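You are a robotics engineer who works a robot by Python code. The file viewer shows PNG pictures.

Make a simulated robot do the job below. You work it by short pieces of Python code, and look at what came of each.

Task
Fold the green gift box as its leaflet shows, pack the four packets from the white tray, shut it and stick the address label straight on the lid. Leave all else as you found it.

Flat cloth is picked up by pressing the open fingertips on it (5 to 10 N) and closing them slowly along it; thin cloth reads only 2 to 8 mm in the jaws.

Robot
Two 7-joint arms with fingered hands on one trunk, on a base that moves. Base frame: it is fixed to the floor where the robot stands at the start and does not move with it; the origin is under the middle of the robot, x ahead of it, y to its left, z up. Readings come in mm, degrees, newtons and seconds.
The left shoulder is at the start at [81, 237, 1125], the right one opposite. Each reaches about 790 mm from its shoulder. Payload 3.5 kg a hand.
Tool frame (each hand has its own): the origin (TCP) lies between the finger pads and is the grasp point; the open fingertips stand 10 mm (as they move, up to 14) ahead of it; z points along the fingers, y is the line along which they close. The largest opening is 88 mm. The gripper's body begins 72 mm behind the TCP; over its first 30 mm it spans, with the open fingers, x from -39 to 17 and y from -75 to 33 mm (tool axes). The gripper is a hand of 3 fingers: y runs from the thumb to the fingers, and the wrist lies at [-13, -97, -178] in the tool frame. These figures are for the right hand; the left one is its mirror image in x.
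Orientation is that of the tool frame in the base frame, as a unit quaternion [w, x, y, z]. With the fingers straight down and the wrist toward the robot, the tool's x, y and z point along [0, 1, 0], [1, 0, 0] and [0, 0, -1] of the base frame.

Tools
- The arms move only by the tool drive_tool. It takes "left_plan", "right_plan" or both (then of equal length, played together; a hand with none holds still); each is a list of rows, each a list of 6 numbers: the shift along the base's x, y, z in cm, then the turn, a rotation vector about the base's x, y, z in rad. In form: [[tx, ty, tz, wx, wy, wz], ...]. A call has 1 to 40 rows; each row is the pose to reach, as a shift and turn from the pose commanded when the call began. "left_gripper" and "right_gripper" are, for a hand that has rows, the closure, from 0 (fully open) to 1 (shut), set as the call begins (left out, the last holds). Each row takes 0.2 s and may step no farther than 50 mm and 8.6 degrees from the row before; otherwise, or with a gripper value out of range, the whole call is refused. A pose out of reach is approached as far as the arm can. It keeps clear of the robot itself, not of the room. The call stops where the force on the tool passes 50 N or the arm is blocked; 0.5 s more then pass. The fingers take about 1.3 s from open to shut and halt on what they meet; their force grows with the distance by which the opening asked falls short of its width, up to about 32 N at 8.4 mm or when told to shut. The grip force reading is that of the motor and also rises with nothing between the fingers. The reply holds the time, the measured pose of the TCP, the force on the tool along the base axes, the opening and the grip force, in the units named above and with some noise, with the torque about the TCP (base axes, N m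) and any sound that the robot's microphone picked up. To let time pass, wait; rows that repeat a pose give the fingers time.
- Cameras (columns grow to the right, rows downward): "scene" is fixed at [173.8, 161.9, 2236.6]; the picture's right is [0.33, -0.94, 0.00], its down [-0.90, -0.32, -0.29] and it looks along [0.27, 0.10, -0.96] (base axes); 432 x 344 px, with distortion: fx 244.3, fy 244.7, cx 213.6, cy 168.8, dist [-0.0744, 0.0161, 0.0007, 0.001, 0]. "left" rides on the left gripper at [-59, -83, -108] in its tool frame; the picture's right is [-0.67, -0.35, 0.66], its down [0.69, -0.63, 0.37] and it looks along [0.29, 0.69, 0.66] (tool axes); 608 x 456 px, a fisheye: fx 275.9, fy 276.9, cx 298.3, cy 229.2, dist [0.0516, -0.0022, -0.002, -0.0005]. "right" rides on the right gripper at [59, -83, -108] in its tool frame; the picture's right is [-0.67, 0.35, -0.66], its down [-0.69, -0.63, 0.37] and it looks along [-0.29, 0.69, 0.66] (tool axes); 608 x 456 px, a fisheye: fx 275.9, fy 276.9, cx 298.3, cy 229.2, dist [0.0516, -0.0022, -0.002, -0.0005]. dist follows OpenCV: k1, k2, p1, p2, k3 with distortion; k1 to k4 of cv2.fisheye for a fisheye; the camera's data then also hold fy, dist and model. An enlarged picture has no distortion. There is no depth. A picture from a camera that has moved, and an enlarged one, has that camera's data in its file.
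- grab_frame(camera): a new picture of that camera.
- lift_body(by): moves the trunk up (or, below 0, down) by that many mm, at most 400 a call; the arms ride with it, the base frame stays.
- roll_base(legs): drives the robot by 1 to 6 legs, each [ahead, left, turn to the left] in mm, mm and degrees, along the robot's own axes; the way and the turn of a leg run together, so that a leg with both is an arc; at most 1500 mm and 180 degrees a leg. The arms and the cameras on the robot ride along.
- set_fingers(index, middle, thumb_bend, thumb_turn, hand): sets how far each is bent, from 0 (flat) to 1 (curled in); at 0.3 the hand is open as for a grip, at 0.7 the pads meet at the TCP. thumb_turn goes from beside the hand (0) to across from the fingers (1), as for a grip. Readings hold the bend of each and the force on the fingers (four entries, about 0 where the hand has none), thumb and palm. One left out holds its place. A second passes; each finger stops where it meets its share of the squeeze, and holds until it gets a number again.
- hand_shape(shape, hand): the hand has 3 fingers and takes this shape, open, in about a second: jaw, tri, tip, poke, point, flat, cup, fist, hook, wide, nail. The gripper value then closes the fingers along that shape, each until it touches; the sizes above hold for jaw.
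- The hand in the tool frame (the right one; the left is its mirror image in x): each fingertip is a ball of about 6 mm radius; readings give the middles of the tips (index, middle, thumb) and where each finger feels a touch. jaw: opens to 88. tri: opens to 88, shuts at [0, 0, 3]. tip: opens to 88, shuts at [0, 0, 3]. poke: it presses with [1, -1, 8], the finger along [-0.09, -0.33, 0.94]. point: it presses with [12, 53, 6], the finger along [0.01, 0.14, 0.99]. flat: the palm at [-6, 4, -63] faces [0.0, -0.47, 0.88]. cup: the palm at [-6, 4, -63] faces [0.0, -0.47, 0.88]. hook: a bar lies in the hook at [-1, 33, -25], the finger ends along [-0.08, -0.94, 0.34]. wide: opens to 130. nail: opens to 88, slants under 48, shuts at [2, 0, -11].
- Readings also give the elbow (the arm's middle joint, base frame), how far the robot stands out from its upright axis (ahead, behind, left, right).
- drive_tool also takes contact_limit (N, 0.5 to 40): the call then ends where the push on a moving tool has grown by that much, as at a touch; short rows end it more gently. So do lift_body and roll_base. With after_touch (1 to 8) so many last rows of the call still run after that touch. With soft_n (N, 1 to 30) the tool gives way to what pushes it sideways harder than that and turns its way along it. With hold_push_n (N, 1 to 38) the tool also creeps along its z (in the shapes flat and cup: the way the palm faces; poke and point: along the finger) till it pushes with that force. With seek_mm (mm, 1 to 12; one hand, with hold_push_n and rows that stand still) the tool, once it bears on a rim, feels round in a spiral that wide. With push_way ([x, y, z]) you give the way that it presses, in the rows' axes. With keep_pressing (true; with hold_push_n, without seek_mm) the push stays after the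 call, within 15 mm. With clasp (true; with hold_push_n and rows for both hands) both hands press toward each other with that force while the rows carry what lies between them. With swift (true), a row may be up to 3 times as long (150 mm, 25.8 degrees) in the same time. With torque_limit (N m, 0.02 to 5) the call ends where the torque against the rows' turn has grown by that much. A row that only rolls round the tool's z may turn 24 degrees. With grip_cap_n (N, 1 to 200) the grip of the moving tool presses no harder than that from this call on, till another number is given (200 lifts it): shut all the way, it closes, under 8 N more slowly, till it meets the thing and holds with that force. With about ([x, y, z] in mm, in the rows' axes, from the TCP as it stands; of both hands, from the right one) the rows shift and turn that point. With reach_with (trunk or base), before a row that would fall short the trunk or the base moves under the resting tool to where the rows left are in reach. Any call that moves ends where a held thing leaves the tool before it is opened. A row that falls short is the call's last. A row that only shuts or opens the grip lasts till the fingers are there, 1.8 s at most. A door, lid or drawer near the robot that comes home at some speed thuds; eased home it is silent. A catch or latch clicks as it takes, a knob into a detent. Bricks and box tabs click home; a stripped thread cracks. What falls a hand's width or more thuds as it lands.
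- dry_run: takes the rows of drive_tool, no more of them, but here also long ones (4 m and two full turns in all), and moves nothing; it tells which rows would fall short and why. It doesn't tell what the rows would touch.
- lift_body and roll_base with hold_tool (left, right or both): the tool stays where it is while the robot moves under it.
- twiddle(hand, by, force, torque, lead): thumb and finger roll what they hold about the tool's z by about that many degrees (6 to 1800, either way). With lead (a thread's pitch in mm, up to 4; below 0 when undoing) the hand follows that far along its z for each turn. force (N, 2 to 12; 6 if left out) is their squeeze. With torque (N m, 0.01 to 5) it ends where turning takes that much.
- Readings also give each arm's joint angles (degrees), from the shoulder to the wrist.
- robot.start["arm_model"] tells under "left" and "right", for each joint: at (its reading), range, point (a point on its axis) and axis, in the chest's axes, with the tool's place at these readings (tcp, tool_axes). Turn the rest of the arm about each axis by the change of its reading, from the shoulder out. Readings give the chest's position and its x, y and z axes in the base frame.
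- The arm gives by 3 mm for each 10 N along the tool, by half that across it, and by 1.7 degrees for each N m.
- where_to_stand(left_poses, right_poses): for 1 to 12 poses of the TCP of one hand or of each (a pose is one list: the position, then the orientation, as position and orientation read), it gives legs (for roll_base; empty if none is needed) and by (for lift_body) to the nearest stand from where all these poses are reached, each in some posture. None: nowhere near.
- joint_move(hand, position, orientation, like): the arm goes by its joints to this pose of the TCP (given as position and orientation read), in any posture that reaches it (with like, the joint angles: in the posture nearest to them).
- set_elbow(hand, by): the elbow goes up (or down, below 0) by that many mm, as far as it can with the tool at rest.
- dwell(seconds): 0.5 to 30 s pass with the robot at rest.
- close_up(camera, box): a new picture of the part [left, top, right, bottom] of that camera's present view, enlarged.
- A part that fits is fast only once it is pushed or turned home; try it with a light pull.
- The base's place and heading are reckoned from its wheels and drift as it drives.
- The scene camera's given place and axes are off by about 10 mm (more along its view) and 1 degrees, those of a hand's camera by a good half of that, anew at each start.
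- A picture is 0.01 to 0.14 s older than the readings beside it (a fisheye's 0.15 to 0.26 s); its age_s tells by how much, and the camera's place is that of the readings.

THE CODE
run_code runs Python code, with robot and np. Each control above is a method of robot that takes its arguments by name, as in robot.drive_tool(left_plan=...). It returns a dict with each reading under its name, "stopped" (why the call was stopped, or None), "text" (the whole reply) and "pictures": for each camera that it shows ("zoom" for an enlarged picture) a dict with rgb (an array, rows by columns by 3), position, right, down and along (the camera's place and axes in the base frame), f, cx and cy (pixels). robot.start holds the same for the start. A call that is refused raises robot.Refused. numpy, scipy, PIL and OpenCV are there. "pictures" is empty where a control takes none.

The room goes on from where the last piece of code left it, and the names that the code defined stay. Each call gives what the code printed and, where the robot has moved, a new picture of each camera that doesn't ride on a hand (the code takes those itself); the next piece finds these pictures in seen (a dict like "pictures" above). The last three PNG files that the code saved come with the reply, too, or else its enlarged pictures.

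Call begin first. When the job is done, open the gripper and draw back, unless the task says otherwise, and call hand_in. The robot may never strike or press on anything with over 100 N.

Request:
begin()

```text
The code runs in /workdir/runs/start0.
time_s: 0.0
left_position: [393.3, 261.2, 1107.3]
left_orientation: [-0.001, 0.707, 0.707, -0.001]
left_force: [1.0, 0.2, -0.9]
left_ft_torque: [-0.02, -0.03, 0.02]
left_grip_width: 87.5
left_grasp_force: 0.0
left_shape: jaw
left_bend: [0.3, 0.3, 0.3, 0.97]
left_finger forces: [0.0, 0.0, 0.1, 0.0, 0.0, 0.1]
left_fingertips: [[-5.2, 48.4, 2.0], [8.4, 49.7, 3.4], [-0.1, -49.7, 1.0]]
left_joint angles: [67.7, 95.6, -19.1, 136.9, 125.4, -108.8, 98.4]
left_elbow: [170.7, 518.8, 1195.7]
right_position: [473.3, -464.1, 1147.2]
right_orientation: [0.001, 0.707, 0.707, 0.0]
right_force: [-0.1, -0.5, 0.2]
right_ft_torque: [0.0, -0.03, 0.01]
right_grip_width: 87.7
right_grasp_force: 0.1
right_shape: jaw
right_bend: [0.3, 0.3, 0.3, 0.97]
right_finger forces: [0.0, 0.0, 0.0, 0.1, 0.0, 0.0]
right_fingertips: [[5.0, 48.5, 2.2], [-9.1, 50.9, 2.8], [0.8, -49.8, 1.2]]
right_joint angles: [34.8, 100.8, 5.5, 95.9, 124.6, -98.2, 46.5]
right_elbow: [124.7, -528.0, 1189.2]
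trunk travel left (down, up): [-200.0, 255.0]
robot x, y, heading: [-2.4, 2.5, 0.1]
stands out: [537.0, 230.0, 579.0, 591.0]
chest position: [24.3, -1.2, 1121.9]
chest axes: [[0.9849, 0.0001, -0.1732], [0.0, 1.0, 0.0004], [0.1732, -0.0004, 0.9849]]
at 0 s; pictures: scene
```

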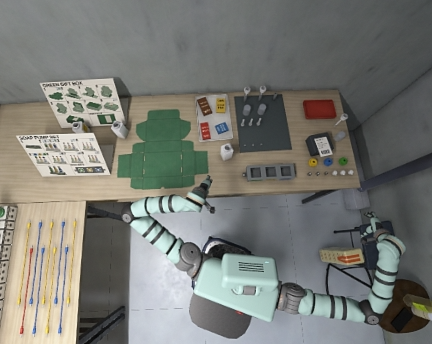

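```python
from PIL import Image
import cv2
def save(rgb,name):
    Image.fromarray(rgb).save(name)
print(robot.start.keys())
print(robot.start['arm_model'])
r=robot.close_up(camera='scene',box=[35,70,135,140]); z=r['pictures']['zoom']; print({k:(v if k!='rgb' else v.shape) for k,v in z.items()}); save(z['rgb'],'a.png')
r=robot.close_up(camera='scene',box=[105,85,245,200]); z=r['pictures']['zoom']; save(z['rgb'],'b.png')
r=robot.close_up(camera='scene',box=[225,80,375,200]); z=r['pictures']['zoom']; save(z['rgb'],'c.png')
```

```text
dict_keys(['stopped', 'text', 'time_s', 'left_position', 'left_orientation', 'left_force', 'left_ft_torque', 'left_grip_width', 'left_grasp_force', 'left_shape', 'left_bend', 'left_finger forces', 'left_fingertips', 'left_joint angles', 'left_elbow', 'right_position', 'right_orientation', 'right_force', 'right_ft_torque', 'right_grip_width', 'right_grasp_force', 'right_shape', 'right_bend', 'right_finger forces', 'right_fingertips', 'right_joint angles', 'right_elbow', 'trunk travel left (down, up)', 'robot x, y, heading', 'stands out', 'chest position', 'chest axes', 'pictures', 'arm_model'])
{'left': {'at': [67.7, 95.61, -19.13, 136.91, 125.39, -108.76, 98.42], 'range': [[-66.0, 170.0], [-23.0, 147.0], [-147.0, 147.0], [2.0, 144.0], [-164.0, 164.0], [-164.0, 164.0], [-172.0, 172.0]], 'point': [[37.1, 173.5, 0.8], [55.5, 237.2, 12.6], [72.3, 323.8, 32.2], [130.2, 517.6, 98.1], [176.1, 448.7, 146.5], [236.6, 274.8, 208.8], [276.9, 274.8, 171.3]], 'axis': [[0.0006, -0.9555, -0.2951], [0.3772, -0.2731, 0.8849], [-0.1853, -0.9585, -0.2168], [0.7336, 0.0118, -0.6795], [-0.3113, 0.8946, -0.3205], [-0.95, 0.1262, -0.2855], [-0.7314, -0.0001, 0.6819]], 'slides': [False, False, False, False, False, False, False], 'tcp': [363.0, 262.1, 50.5], 'tool_axes':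 [[-0.0005, 1.0, -0.0005], [0.9848, 0.0006, 0.1737], [0.1737, -0.0004, -0.9848]]}, 'right': {'at': [34.8, 100.78, 5.49, 95.91, 124.61, -98.24, 46.5], 'range': [[-66.0, 170.0], [-23.0, 147.0], [-147.0, 147.0], [2.0, 144.0], [-164.0, 164.0], [-164.0, 164.0], [-172.0, 172.0]], 'point': [[37.1, -172.5, 0.9], [48.4, -238.9, 4.4], [54.1, -327.1, 23.0], [89.4, -527.7, 84.6], [162.2, -529.5, 147.1], [308.2, -475.0, 263.3], [348.5, -475.0, 225.8]], 'axis': [[-0.0008, -0.9552, 0.2959], [-0.8198, -0.1688, -0.5472], [0.0631, -0.9764, 0.2067], [-0.6451, 0.1181, 0.7549], [0.751, 0.2806, 0.5978], [0.7935, -0.5966, 0.1199], [0.7324, -0.001, -0.6809]], 'slides': [False, False, False, False, False, False, False], 'tcp': [434.7, -462.5, 105.2], 'tool_axes': [[0.0009, 1.0, -0.0005], [0.9845, -0.0007, 0.1752], [0.1752, -0.0007, -0.9845]]}}
{'position': array([ 173.8,  161.9, 2236.6]), 'right': array([ 0.3336, -0.9427,  0.    ]), 'down': array([-0.902 , -0.3192, -0.2907]), 'along': array([ 0.2741,  0.097 , -0.9568]), 'f': 969.6, 'cx': 747.1, 'cy': 435.6, 'age_s': 0.098, 'rgb': (343, 432, 3)}
at 0 s; pictures: a.png, b.png, c.png
```

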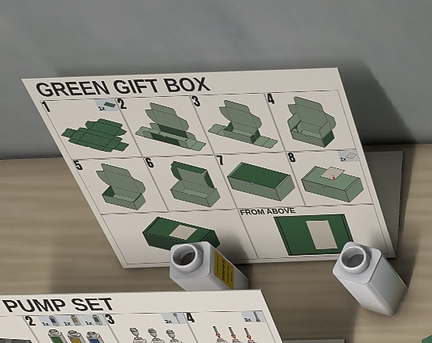

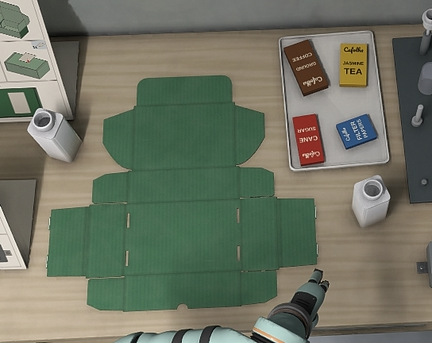

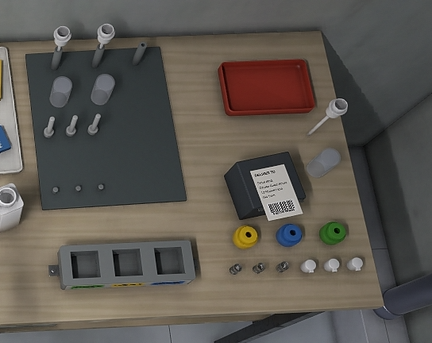

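```python
def zoom(cam,box,name=None,scale=1):
    r=robot.close_up(camera=cam,box=box); z=r['pictures']['zoom']
    im=z['rgb']
    if name:
        if scale!=1: im=cv2.resize(im,None,fx=scale,fy=scale,interpolation=cv2.INTER_CUBIC)
        save(im,name)
    return z
z=zoom('scene',[42,85,86,120],'a.png',2.5)
z=zoom('scene',[78,84,122,119],'b.png',2.5)
z=zoom('scene',[60,105,124,135],'c.png',2.5)
```

```text
at 0 s; pictures: a.png, b.png, c.png
```

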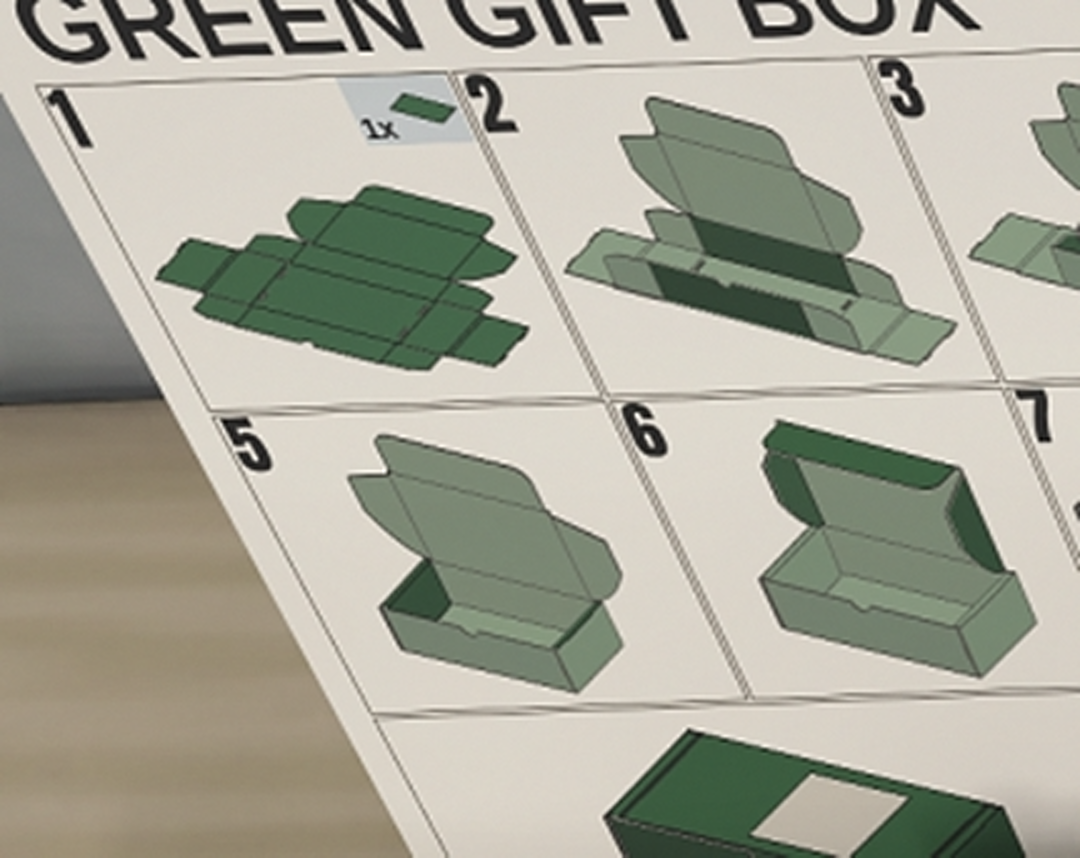

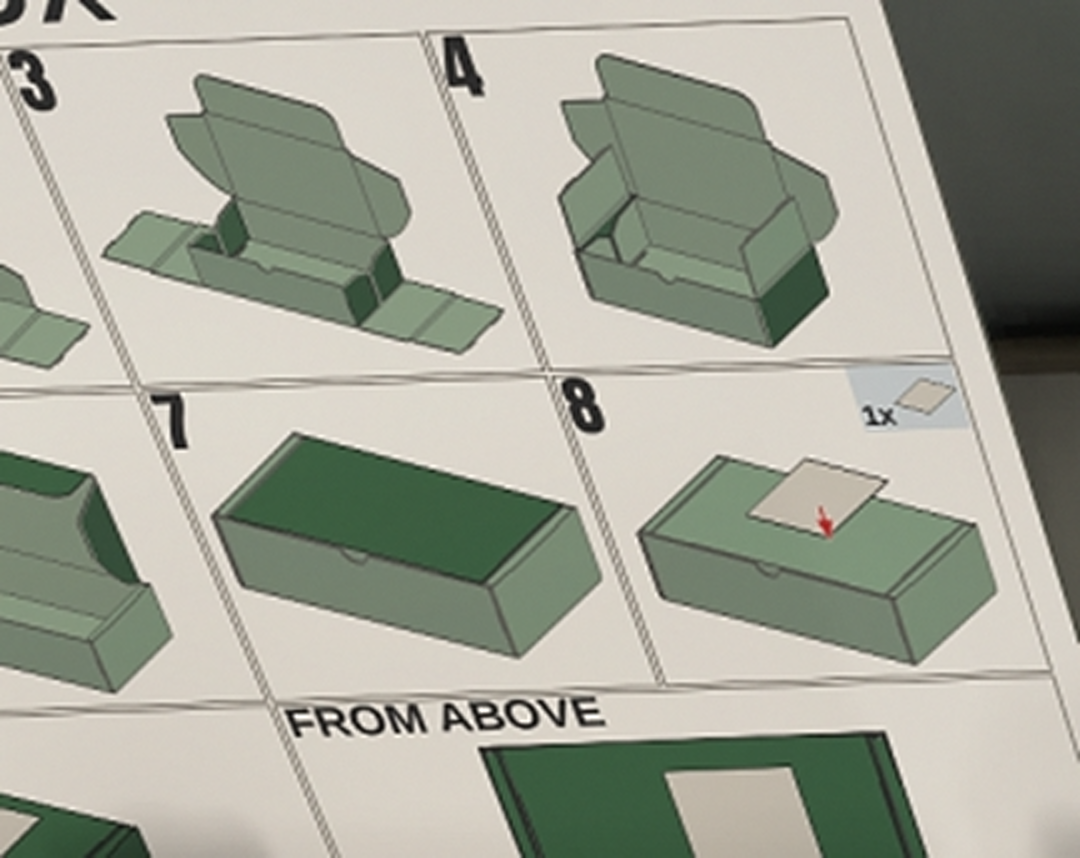

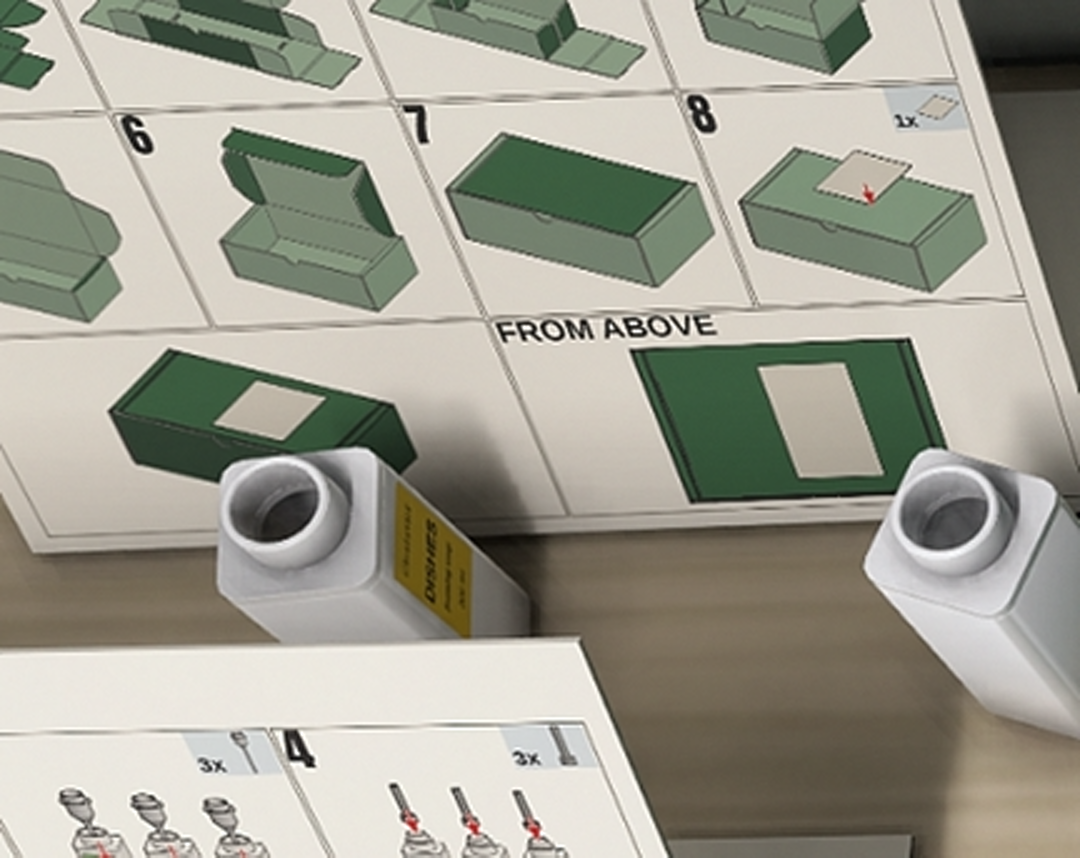

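```python
def grab(cam,name=None,scale=1):
    r=robot.grab_frame(camera=cam); p=r['pictures'][cam]
    if name:
        im=p['rgb']
        if scale!=1: im=cv2.resize(im,None,fx=scale,fy=scale,interpolation=cv2.INTER_CUBIC)
        save(im,name)
    return p
pl=grab('left','a.png',1.5); pr=grab('right','b.png',1.5); ps=grab('scene','c.png',3)
for p in (pl,pr,ps): print({k:(v if k!='rgb' else v.shape) for k,v in p.items()})
```

```text
{'position': array([ 309.8,  202.3, 1214.4]), 'right': array([-0.3496, -0.6692, -0.6557]), 'down': array([-0.6312,  0.6854, -0.363 ]), 'along': array([ 0.6923,  0.287 , -0.662 ]), 'f': 275.9, 'cx': 298.3, 'cy': 229.2, 'fy': 276.9, 'dist': array([ 0.0516, -0.0022, -0.002 , -0.0005]), 'model': 'fisheye', 'age_s': 0.2, 'rgb': (456, 608, 3)}
{'position': array([ 391. , -405.5, 1255.8]), 'right': array([ 0.3497, -0.6698,  0.655 ]), 'down': array([-0.6297, -0.6857, -0.3651]), 'along': array([ 0.6937, -0.2848, -0.6616]), 'f': 275.9, 'cx': 298.3, 'cy': 229.2, 'fy': 276.9, 'dist': array([ 0.0516, -0.0022, -0.002 , -0.0005]), 'model': 'fisheye', 'age_s': 0.158, 'rgb': (456, 608, 3)}
{'position': array([ 173.8,  161.9, 2236.6]), 'right': array([ 0.3336, -0.9427,  0.    ]), 'down': array([-0.902 , -0.3192, -0.2907]), 'along': array([ 0.2741,  0.097 , -0.9568]), 'f': 244.3, 'cx': 213.6, 'cy': 168.8, 'fy': 244.7, 'dist': array([-0.0744,  0.0161,  0.0007,  0.001 ,  0.    ]), 'model': 'radial', 'age_s': 0.098, 'rgb': (344, 432, 3)}
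at 0 s; pictures: a.png, b.png, c.png
```

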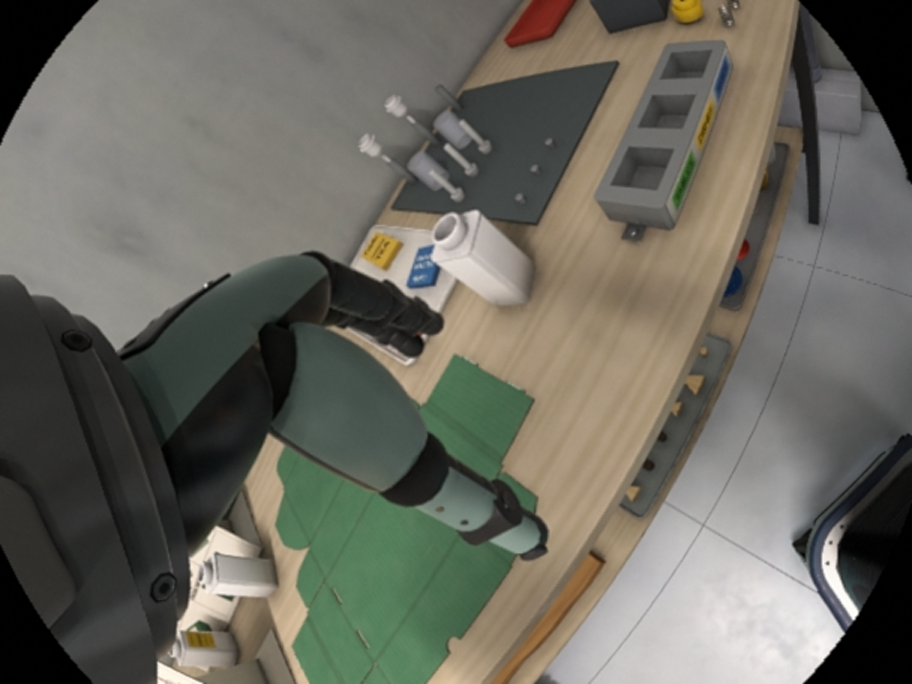

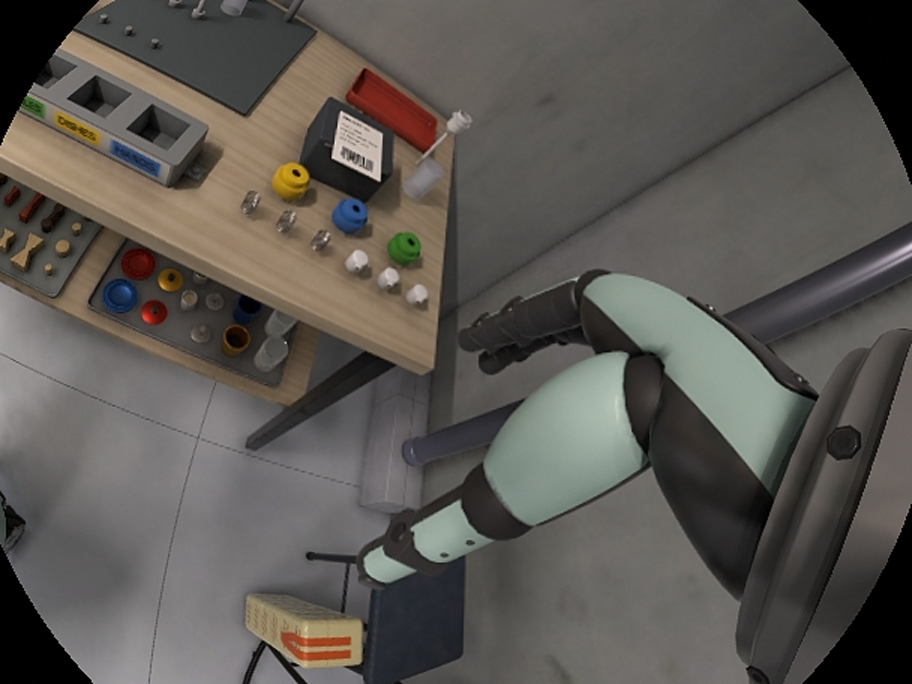

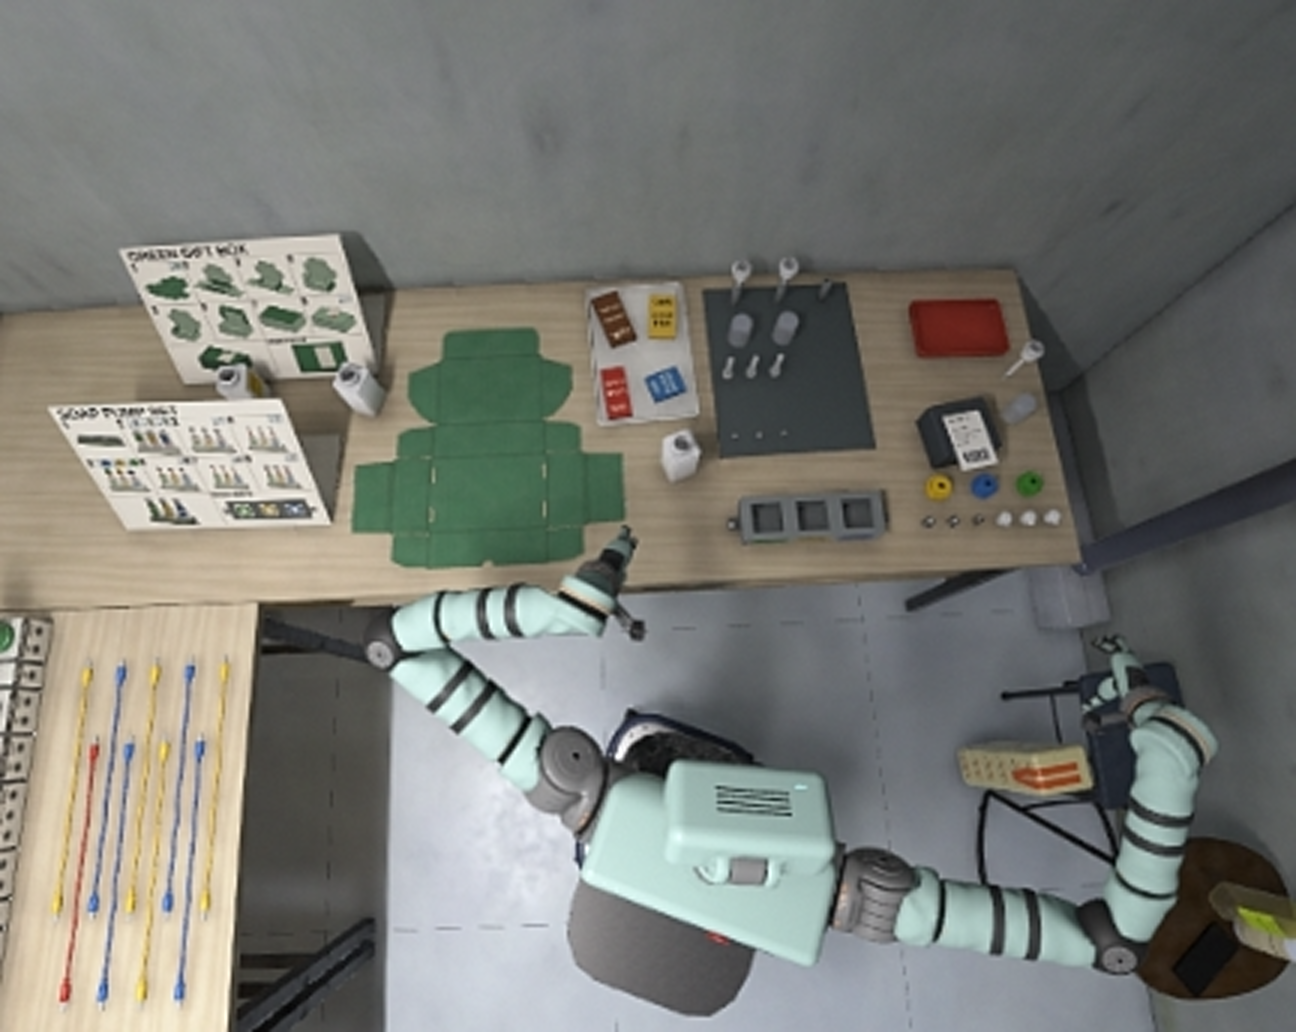

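```python
from scipy.spatial.transform import Rotation as Rot
np.set_printoptions(precision=2,suppress=True,linewidth=160)
def camR(p): return np.array([p['right'],p['down'],p['along']],float).T
def K_(p): return np.array([[p['f'],0,p['cx']],[0,p.get('fy',p['f']),p['cy']],[0,0,1.]])
def rays(p,uv):
    uv=np.array(uv,float).reshape(-1,1,2)
    m=p.get('model')
    if m=='fisheye': n=cv2.fisheye.undistortPoints(uv,K_(p),np.array(p['dist'],float)).reshape(-1,2)
    elif m=='radial': n=cv2.undistortPoints(uv,K_(p),np.array(p['dist'],float)).reshape(-1,2)
    else: n=(uv.reshape(-1,2)-[p['cx'],p['cy']])/p['f']
    d=np.c_[n,np.ones(len(n))]@camR(p).T
    return d/np.linalg.norm(d,axis=1,keepdims=True)
def proj(p,X):
    X=np.array(X,float).reshape(-1,3); c=(X-p['position'])@camR(p)
    m=p.get('model')
    if m=='fisheye':
        r=np.hypot(c[:,0],c[:,1])+1e-9; th=np.arctan2(r,c[:,2]); k=p['dist']
        td=th*(1+k[0]*th**2+k[1]*th**4+k[2]*th**6+k[3]*th**8)
        return np.c_[p['f']*td*c[:,0]/r+p['cx'],p['fy']*td*c[:,1]/r+p['cy']]
    if m=='radial':
        return cv2.projectPoints(c,np.zeros(3),np.zeros(3),K_(p),np.array(p['dist'],float))[0].reshape(-1,2)
    return c[:,:2]/c[:,2:]*p['f']+[p['cx'],p['cy']]
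def onz(p,uv,z):
    d=rays(p,uv); o=np.array(p['position'],float)
    return o+d*((z-o[2])/d[:,2:3])
def tri(obs):
    A=np.zeros((3,3));b=np.zeros(3);L=[]
    for p,uv in obs:
        d=rays(p,uv)[0];o=np.array(p['position'],float);M=np.eye(3)-np.outer(d,d);A+=M;b+=M@o;L.append((M,o))
    X=np.linalg.solve(A,b); return X,[round(float(np.linalg.norm(M@(X-o))),1) for M,o in L]
print(tri([(pl,np.array([533,399])/1.5),(ps,np.array([624,519])/3)]))
print(tri([(pl,np.array([455,355])/1.5),(ps,np.array([623,452])/3)]))
print(tri([(pl,np.array([618,62])/1.5),(ps,np.array([875,448])/3),(pr,np.array([246,112])/1.5)]))
print(tri([(pl,np.array([538,223])/1.5),(ps,np.array([720,457])/3)]))
print(tri([(pr,np.array([434,368])/1.5),(ps,np.array([1081,561])/3)]))
```

```text
(array([543.08, 317.57, 836.77]), [9.8, 9.8])
(array([674.19, 369.91, 838.91]), [7.2, 7.2])
(array([ 851.61, -116.48,  850.29]), [5.8, 10.1, 5.7])
(array([715.83, 176.04, 862.24]), [10.3, 10.3])
(array([ 762.06, -571.6 ,  844.13]), [10.3, 10.3])
at 0 s; pictures: none, as the robot has not moved
```

```python
def ortho(p,c,ang,w,h,z,s=2.0,grid=50,name=None):
    # image up = direction ang (deg), right = to the right of it. c centre. s px/mm
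    a=np.radians(ang); f=np.array([np.cos(a),np.sin(a),0]); rt=np.array([np.sin(a),-np.cos(a),0])
    W,H=int(w*s),int(h*s)
    u,v=np.meshgrid((np.arange(W)-W/2)/s,(H/2-np.arange(H))/s)
    X=np.array([c[0],c[1],z])+u[...,None]*rt+v[...,None]*f
    uv=proj(p,X.reshape(-1,3)).reshape(H,W,2).astype(np.float32)
    im=cv2.remap(p['rgb'],uv[...,0],uv[...,1],cv2.INTER_CUBIC)
    if grid:
        for g in np.arange(-(w//2//grid)*grid,w/2,grid):
            x=int(W/2+g*s); cv2.line(im,(x,0),(x,12),(255,0,0),1); cv2.putText(im,str(int(g)),(x-12,24),0,0.4,(255,0,0),1)
        for g in np.arange(-(h//2//grid)*grid,h/2,grid):
            y=int(H/2-g*s); cv2.line(im,(0,y),(12,y),(255,0,0),1); cv2.putText(im,str(int(g)),(14,y+4),0,0.4,(255,0,0),1)
        for gx in np.arange(-(w//2//grid)*grid,w/2,grid):
            for gy in np.arange(-(h//2//grid)*grid,h/2,grid):
                cv2.circle(im,(int(W/2+gx*s),int(H/2-gy*s)),1,(255,0,0),-1)
    if name: save(im,name)
    return im
P=onz(ps,np.array([[260,603],[1081,561],[1017,270],[395,290],[487,490]])/3,840); print(P)
d=P[0]-P[1]; print(np.degrees(np.arctan2(d[1],d[0]))-90)
z=zoom('scene',[110,100,215,195])
ortho(z,P[4],22,640,640,840,2,name='a.png')
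ortho(ps,[450,200],22,2200,1800,840,0.6,100,name='b.png');
```

```text
[[ 139.67  940.43  840.  ]
 [ 760.04 -562.24  840.  ]
 [1387.85 -314.73  840.  ]
 [ 865.34  987.41  840.  ]
 [ 503.11  606.9   840.  ]]
22.432949186726717
at 0 s; pictures: a.png, b.png
```

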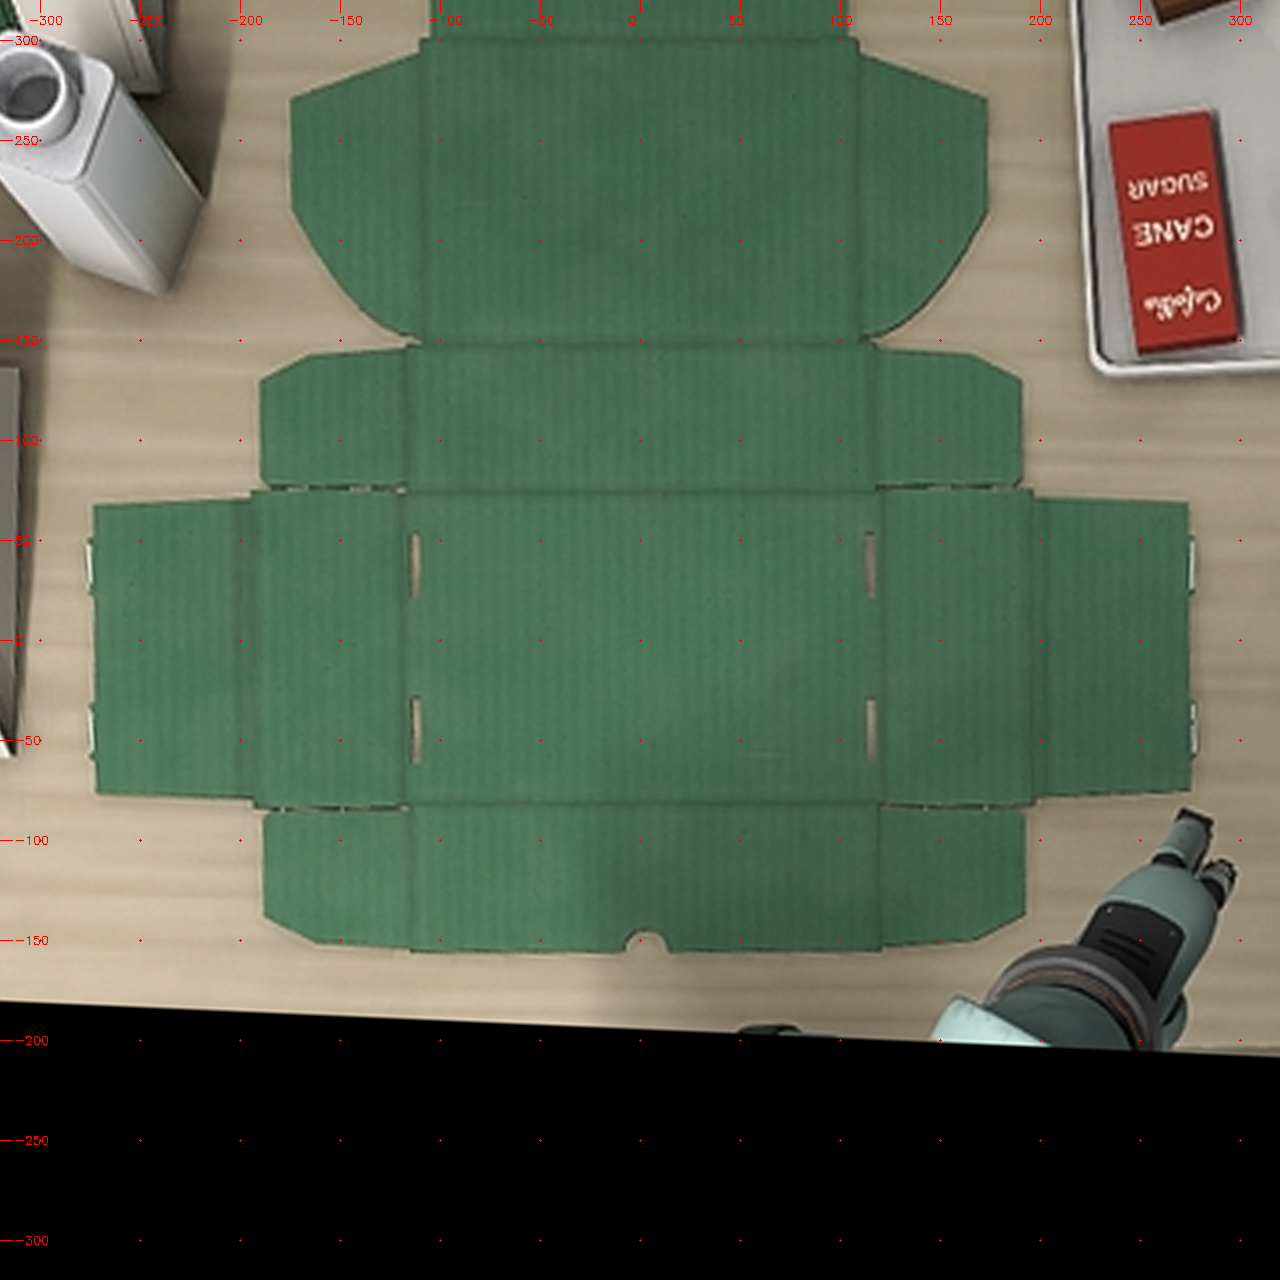

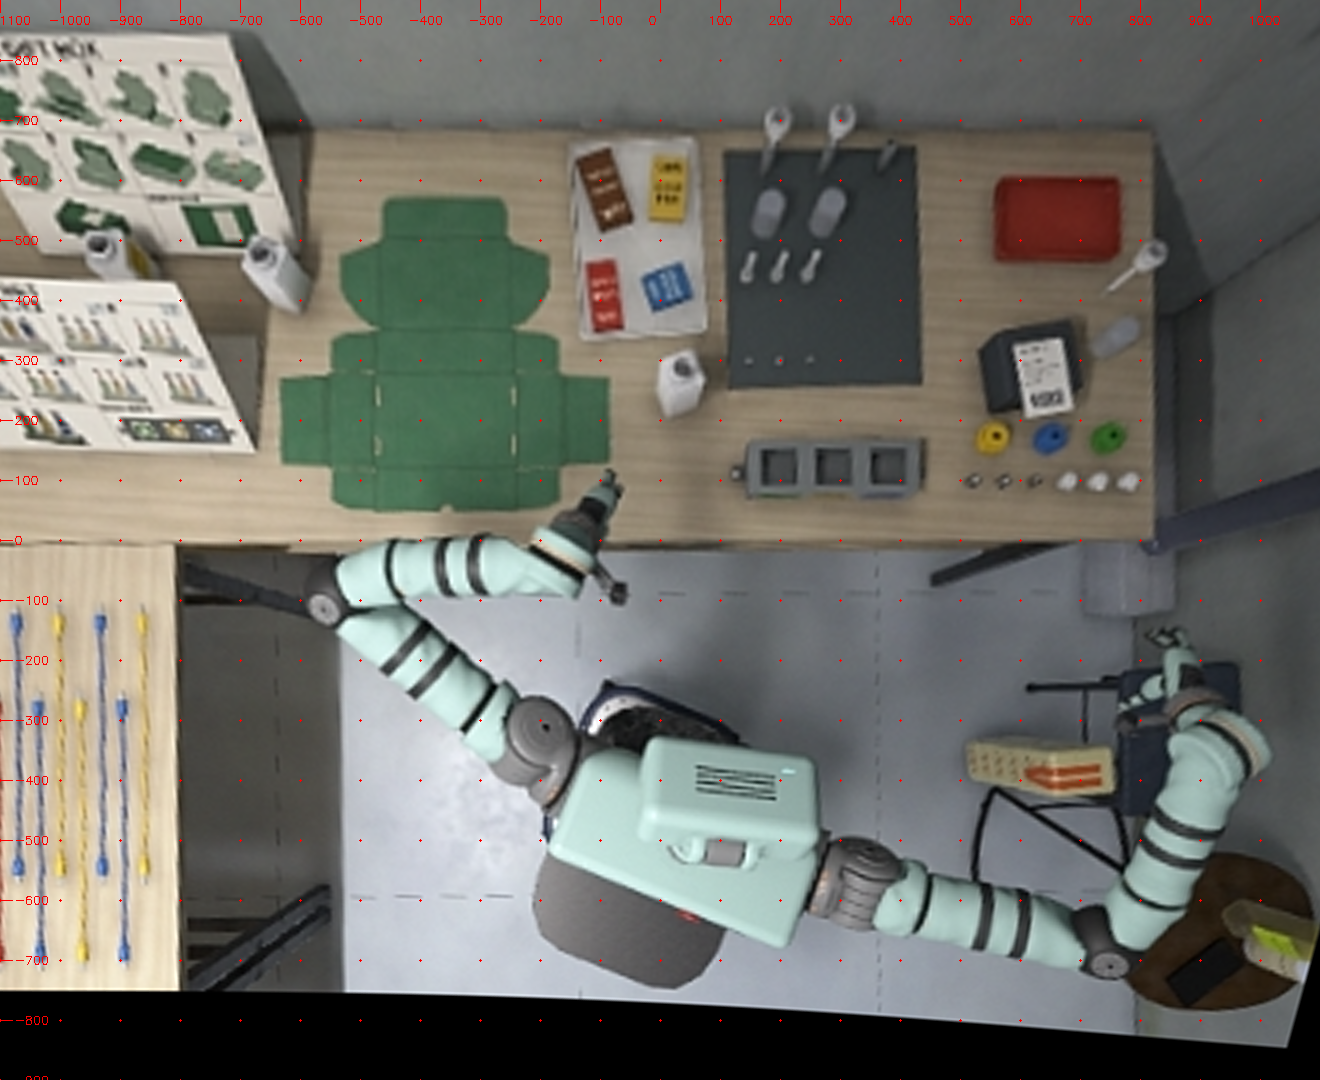

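```python
r=robot.lift_body(by=80); print(r['text'])
r=robot.roll_base(legs=[[-30,200,0],[0,0,22.3],[80,170,0]]); print(r['text'])
```

```text
time_s: 1.6
left_position: [393.1, 262.1, 1183.8]
left_orientation: [-0.003, 0.708, 0.706, -0.002]
left_force: [-0.2, 0.5, 0.2]
left_ft_torque: [-0.02, 0.03, 0.0]
left_grip_width: 87.5
left_grasp_force: 0.0
left_shape: jaw
left_bend: [0.3, 0.3, 0.3, 0.97]
left_finger forces: [0.0, 0.1, 0.0, 0.0, 0.0, 0.0]
left_fingertips: [[-5.2, 48.4, 2.0], [8.4, 49.7, 3.4], [-0.1, -49.7, 1.0]]
left_joint angles: [78.6, 94.9, -40.9, 133.2, 119.0, -100.9, 93.1]
left_elbow: [149.0, 512.1, 1298.8]
right_position: [474.0, -463.7, 1225.7]
right_orientation: [0.002, 0.707, 0.707, 0.001]
right_force: [-0.3, 1.0, -0.7]
right_ft_torque: [-0.01, 0.02, 0.03]
right_grip_width: 87.8
right_grasp_force: 0.0
right_shape: jaw
right_bend: [0.3, 0.3, 0.3, 0.97]
right_finger forces: [0.0, 0.0, 0.1, 0.0, 0.1, 0.0]
right_fingertips: [[5.0, 48.5, 2.2], [-9.1, 50.9, 2.8], [0.8, -49.8, 1.2]]
right_joint angles: [54.8, 98.3, -21.8, 92.9, 121.9, -94.8, 44.1]
right_elbow: [119.0, -524.1, 1277.5]
trunk travel left (down, up): [-280.0, 175.0]
robot x, y, heading: [-2.4, 2.5, 0.1]
stands out: [538.0, 230.0, 577.0, 586.0]
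chest position: [-1.5, -1.7, 1203.0]
chest axes: [[0.9963, 0.0001, -0.0859], [0.0, 1.0, 0.0005], [0.0859, -0.0005, 0.9963]]
time_s: 6.2
left_position: [249.6, 778.0, 1185.6]
left_orientation: [-0.001, 0.558, 0.83, -0.001]
left_force: [0.6, -0.5, 0.2]
left_ft_torque: [0.01, 0.0, -0.03]
left_grip_width: 87.5
left_grasp_force: 0.2
left_shape: jaw
left_bend: [0.3, 0.3, 0.3, 0.97]
left_finger forces: [0.0, 0.1, 0.1, 0.1, 0.1, 0.0]
left_fingertips: [[-5.2, 48.4, 2.0], [8.4, 49.7, 3.4], [-0.1, -49.7, 1.0]]
left_joint angles: [78.5, 95.2, -40.6, 133.4, 119.0, -100.6, 93.1]
left_elbow: [-73.6, 915.5, 1293.8]
right_position: [596.4, 135.8, 1227.5]
right_orientation: [0.002, 0.559, 0.829, 0.001]
right_force: [0.1, -0.3, 0.2]
right_ft_torque: [0.02, -0.01, 0.0]
right_grip_width: 87.8
right_grasp_force: 0.2
right_shape: jaw
right_bend: [0.3, 0.3, 0.3, 0.97]
right_finger forces: [0.0, 0.1, 0.0, 0.1, 0.1, 0.1]
right_fingertips: [[5.0, 48.5, 2.2], [-9.1, 50.9, 2.8], [0.8, -49.8, 1.2]]
right_joint angles: [54.9, 98.4, -21.8, 92.9, 122.2, -95.0, 44.2]
right_elbow: [294.3, -54.2, 1279.6]
trunk travel left (down, up): [-278.0, 177.0]
robot x, y, heading: [-17.7, 385.9, 22.3]
stands out: [537.0, 260.0, 578.0, 584.0]
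chest position: [-18.7, 386.3, 1203.5]
chest axes: [[0.9232, 0.3744, -0.0864], [-0.3759, 0.9267, -0.0005], [0.0799, 0.033, 0.9963]]
at 6 s; pictures: scene
```

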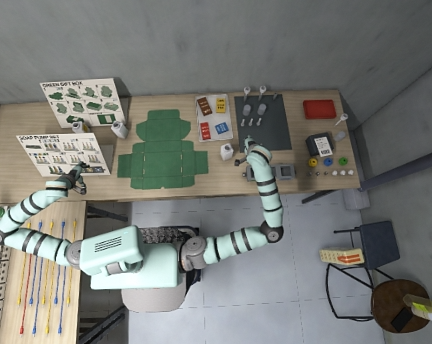

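```python
ANG=22.3; O=np.array([503.,607.,840.])
def setframe(ang,o):
    global ANG,O,RW
    ANG=ang;O=np.array(o,float);a=np.radians(ang)
    RW=np.array([[np.sin(a),np.cos(a),0],[-np.cos(a),np.sin(a),0],[0,0,1]]) # cols: u,v,z
setframe(ANG,O)
def w2b(p): return np.array(p,float)@RW.T+O
def b2w(p): return (np.array(p,float)-O)@RW
S=dict(r)
def upd(r):
    S.update({k:v for k,v in r.items() if k!='pictures'}); return r
def q2R(q): return Rot.from_quat([q[1],q[2],q[3],q[0]]).as_matrix()
def R2q(R):
    q=Rot.from_matrix(R).as_quat(); return [float(q[3]),float(q[0]),float(q[1]),float(q[2])]
HN={'L':'left','R':'right'}
def pose(h): return b2w(S[HN[h]+'_position']), RW.T@q2R(S[HN[h]+'_orientation'])
def force(h): return np.array(S[HN[h]+'_force'])@RW
def tips(h):
    p,R=pose(h); return p+np.array(S[HN[h]+'_fingertips'])@R.T
def Rx(a): return Rot.from_euler('x',a,degrees=True).as_matrix()
def Ry(a): return Rot.from_euler('y',a,degrees=True).as_matrix()
def Rz(a): return Rot.from_euler('z',a,degrees=True).as_matrix()
DOWN=np.array([[-1,0,0],[0,1,0],[0,0,-1.]])
def ori(yaw=0,pitch=0,roll=0):
    # pitch>0: fingers tip toward tool +y side (away from wrist); roll about the heading; yaw ccw about z
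    return Rz(yaw)@Ry(roll)@Rx(pitch)@DOWN
def show(hs='LR'):
    for h in hs:
        p,R=pose(h); n=HN[h]
        print(h,'p',p.round(1),'y',R[:,1].round(2),'z',R[:,2].round(2),'F',force(h).round(1),'w',S[n+'_grip_width'],'gf',S[n+'_grasp_force'],'ff',S[n+'_finger forces'],'el',b2w(S[n+'_elbow']).round(0),'q',np.round(S[n+'_joint angles']).astype(int))
    if S.get('stopped'): print('STOPPED',S['stopped'])
def extra(r):
    for l in r['text'].split('\n'):
        k=l.split(':')[0]
        if not(k.startswith('left_') or k.startswith('right_') or k in('time_s','trunk travel left (down, up)','robot x, y, heading','stands out','chest position','chest axes')): print('  >',l)
def interp(seq,n):
    # seq list of (p,R) start first; n list of steps per segment
    out=[]
    for (p0,R0),(p1,R1),k in zip(seq[:-1],seq[1:],n):
        rv=Rot.from_matrix(R1@R0.T).as_rotvec()
        for i in range(1,k+1):
            t=i/k; out.append((p0+(p1-p0)*t,Rot.from_rotvec(rv*t).as_matrix()@R0))
    return out
def nsteps(seq,step,dstep):
    return [max(1,int(np.ceil(max(np.linalg.norm(b[0]-a[0])/step,np.degrees(Rot.from_matrix(b[1]@a[1].T).magnitude())/dstep)))) for a,b in zip(seq[:-1],seq[1:])]
def torows(start,ps):
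    p0,R0=start
    return [[*map(float,RW@(p-p0)/10),*map(float,RW@Rot.from_matrix(R@R0.T).as_rotvec())] for p,R in ps]
CMD={}
def cur(h):
    p,R=pose(h)
    if h in CMD and np.linalg.norm(CMD[h][0]-p)<6: return CMD[h]
    return p,R
def norm_wp(h,w):
    if isinstance(w,tuple): w=[w]
    seq=[cur(h)]
    for p,R in w: seq.append((seq[-1][0] if p is None else np.array(p,float), seq[-1][1] if R is None else R))
    return seq
def go(L=None,R=None,step=35,dstep=7,gL=None,gR=None,hold=0,dry=False,quiet=False,**kw):
    seqs={h:norm_wp(h,w) for h,w in (('L',L),('R',R)) if w is not None}
    m=max(len(s) for s in seqs.values())
    for s in seqs.values():
        while len(s)<m: s.append(s[-1])
    n=np.max([nsteps(s,step,dstep) for s in seqs.values()],axis=0)
    P={h:interp(s,n)+[s[-1]]*hold for h,s in seqs.items()}
    N=len(next(iter(P.values()))); st={h:s[0] for h,s in seqs.items()}
    if dry:
        idx=np.unique(np.linspace(0,N-1,min(N,40)).round().astype(int))
        r=robot.dry_run(**{HN[h]+'_plan':torows(st[h],[P[h][i] for i in idx]) for h in P}); print(r['text']); return r
    nch=int(np.ceil(N/40)); ch=int(np.ceil(N/nch))
    for i in range(0,N,ch):
        a={HN[h]+'_plan':torows(st[h],P[h][i:i+ch]) for h in P}
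        if i==0:
            if gL is not None: a['left_gripper']=gL
            if gR is not None: a['right_gripper']=gR
        r=upd(robot.drive_tool(**a,**kw))
        bad=r['stopped'] or any(k in kw for k in('hold_push_n','soft_n'))
        for h in P:
            st[h]=P[h][i:i+ch][-1]
            if bad or np.linalg.norm(pose(h)[0]-st[h][0])>6 or (np.linalg.norm(force(h))<1.5 and np.linalg.norm(pose(h)[0]-st[h][0])>2.0): CMD.pop(h,None); st[h]=pose(h)
            else: CMD[h]=st[h]
        if not quiet: extra(r)
        if r['stopped']: break
    if not quiet: show(''.join(P))
    return r
def shape(h,s):
    r=upd(robot.hand_shape(shape=s,hand=HN[h])); extra(r); return r
def fingers(h,**k):
    r=upd(robot.set_fingers(hand=HN[h],**k)); extra(r); return r
show()
print(b2w([*S['robot x, y, heading'][:2],0]))
go(L=([-130,-90,260],ori(-30)),R=([130,-90,260],ori(30)))
pl=grab('left','a.png',1.5); pr=grab('right','b.png',1.5); z=zoom('scene',[90,80,240,200],'c.png',2.5)
```

```text
L p [-254.4 -169.6  345.6] y [ 0.  1. -0.] z [-0. -0. -1.] F [0.7 0.4 0.2] w 87.5 gf 0.2 ff [0.0, 0.1, 0.1, 0.1, 0.1, 0.0] el [-504. -416.  454.] q [  78   95  -41  133  119 -101   93]
R p [471.4 -92.4 387.5] y [0. 1. 0.] z [ 0.  0. -1.] F [ 0.3 -0.   0.2] w 87.8 gf 0.2 ff [0.0, 0.1, 0.0, 0.1, 0.1, 0.1] el [ 533. -444.  440.] q [ 55  98 -22  93 122 -95  44]
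[   6.98 -565.65 -840.  ]
  > left joints allow a turn about the tool's z of: [100.0, -120.0]
  > right joints allow a turn about the tool's z of: [120.0, -100.0]
L p [-128.9  -90.2  261.9] y [ 0.5   0.86 -0.  ] z [ 0. -0. -1.] F [-1. -1.  0.] w 87.5 gf 0.1 ff [0.0, 0.0, 0.0, 0.0, 0.0, 0.1] el [-441. -293.  369.] q [ 72  64 -46 120  99 -91  67]
R p [130.8 -91.8 262.6] y [-0.5   0.87 -0.  ] z [-0.01 -0.   -1.  ] F [0.5 0.6 0.5] w 87.8 gf 0.1 ff [0.1, 0.1, 0.0, 0.0, 0.0, 0.0] el [ 439. -279.  348.] q [ 70  59 -43 118  98 -97  70]
at 10 s; pictures: scene, a.png, b.png, c.png
```

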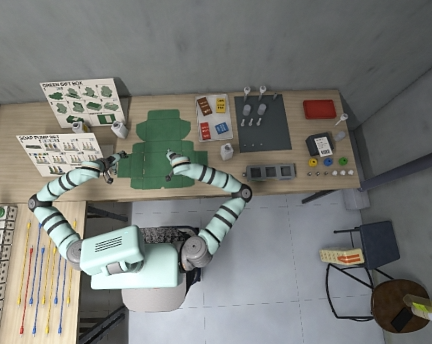

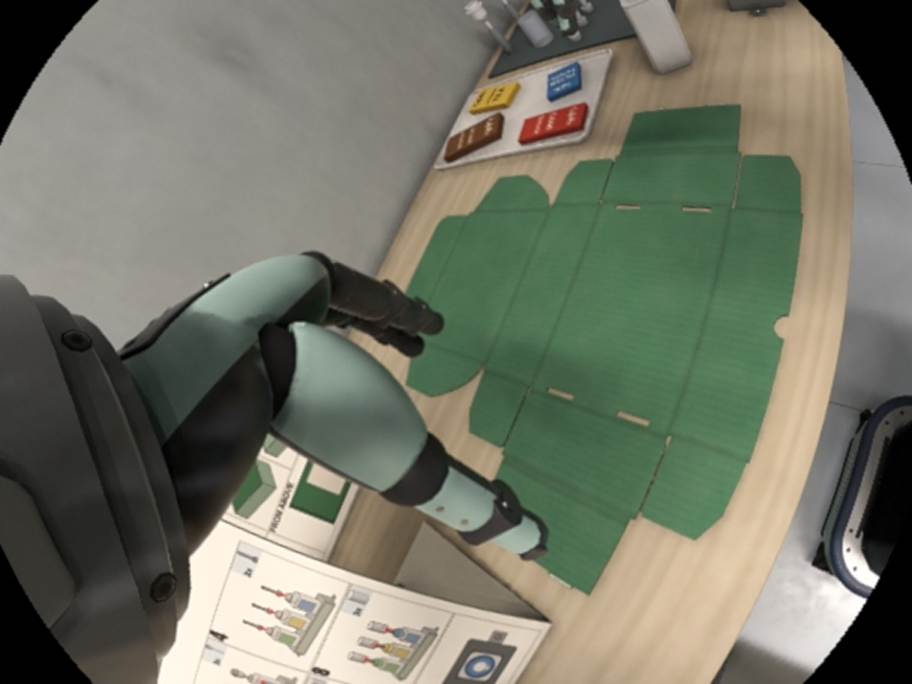

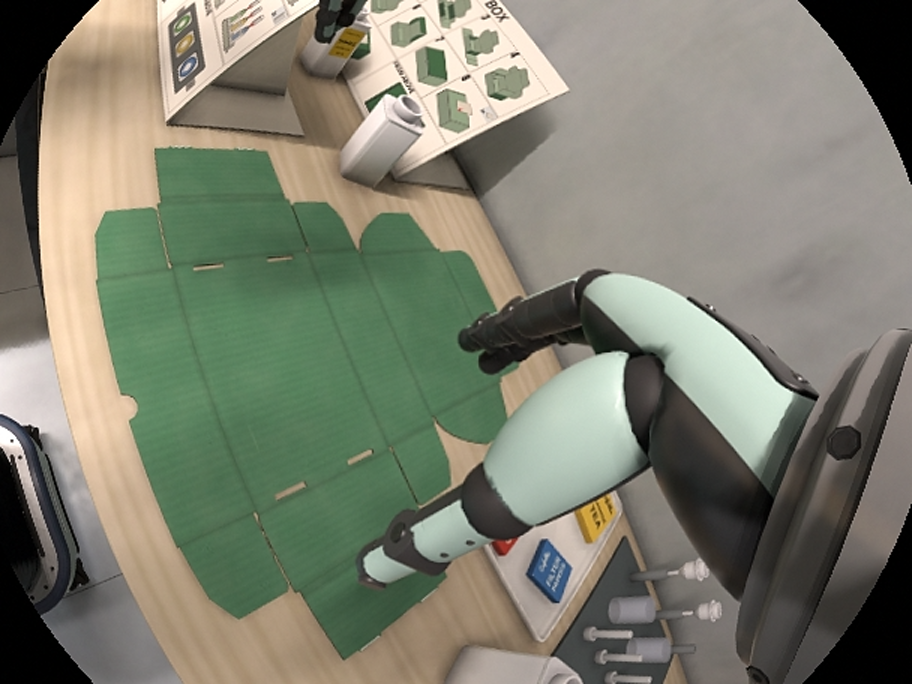

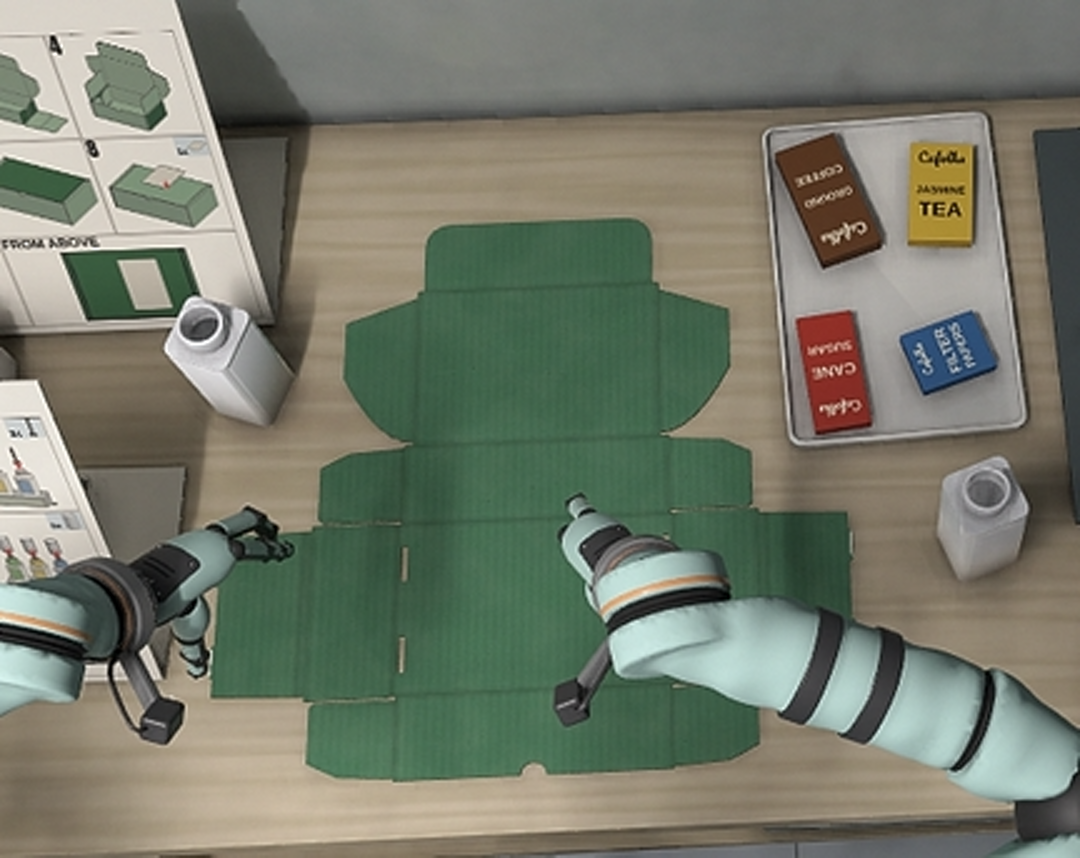

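```python
go(L=([-130,-60,170],ori(-55,20)),R=([70,-60,150],ori(0)))
def look(cam,Xw,half,name=None,scale=1):
    p=grab(cam); uv=proj(p,w2b(Xw))[0]
    H,W=p['rgb'].shape[:2]
    hw=half; hh=half*H/W
    x=np.clip(uv[0],hw,W-hw);y=np.clip(uv[1],hh,H-hh)
    return zoom(cam,[int(x-hw),int(y-hh),int(x+hw),int(y+hh)],name,scale)
ims=[]
for s in ['jaw','nail','point','poke','flat','hook']:
    shape('R',s); print(s,S['right_bend'],S['right_fingertips'],S['right_grip_width'])
    z=look('left',[70,-75,195],130); im=z['rgb'].copy(); cv2.putText(im,s,(10,30),0,1,(255,0,0),2); ims.append(im)
save(np.vstack([np.hstack(ims[:3]),np.hstack(ims[3:])]),'a.png')
grab('left','b.png',1.5);
```

```text
> left joints allow a turn about the tool's z of: [250.0, -100.0]
  > right joints allow a turn about the tool's z of: [40.0, -160.0]
L p [-130.2  -61.   172.1] y [0.77 0.54 0.35] z [ 0.28  0.2  -0.94] F [ 0.1 -0.  -0.7] w 87.5 gf 0.0 ff [0.1, 0.0, 0.1, 0.1, 0.0, 0.0] el [-455. -345.  251.] q [ 42  58 -32 112  92 -54   7]
R p [ 67.8 -59.8 149.6] y [-0.01  1.   -0.  ] z [ 0.01 -0.   -1.  ] F [-1.  -1.   0.5] w 87.6 gf 0.1 ff [0.0, 0.1, 0.0, 0.0, 0.0, 0.0] el [ 355. -238.  299.] q [  71   40  -61  109   76 -110  112]
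jaw [0.3, 0.3, 0.3, 0.97] [[5.0, 48.5, 2.2], [-9.1, 50.9, 2.8], [0.8, -49.8, 1.2]] 87.6
nail [0.31, 0.9, 0.3, 0.97] [[0.0, 47.8, 1.7], [-8.3, -3.3, -34.4], [0.8, -49.8, 1.2]] 86.0
point [0.28, 0.96, 0.96, 0.57] [[11.9, 54.7, -1.4], [-7.9, -5.8, -43.0], [15.6, 28.1, -21.9]] 0.0
poke [0.69, 0.9, 1.0, 0.91] [[1.4, 2.9, 4.4], [-7.3, -3.1, -35.1], [10.7, 1.4, -31.4]] 0.0
flat [0.02, 0.06, 0.77, 0.3] [[8.4, 78.2, -17.0], [-9.0, 81.8, -9.4], [36.0, 44.5, -38.3]] 0.0
hook [0.58, 0.51, 0.76, 0.16] [[6.8, 29.6, -12.4], [-9.0, 32.6, -7.8], [39.5, 41.5, -36.2]] 40.1
at 18 s; pictures: scene, a.png, b.png
```

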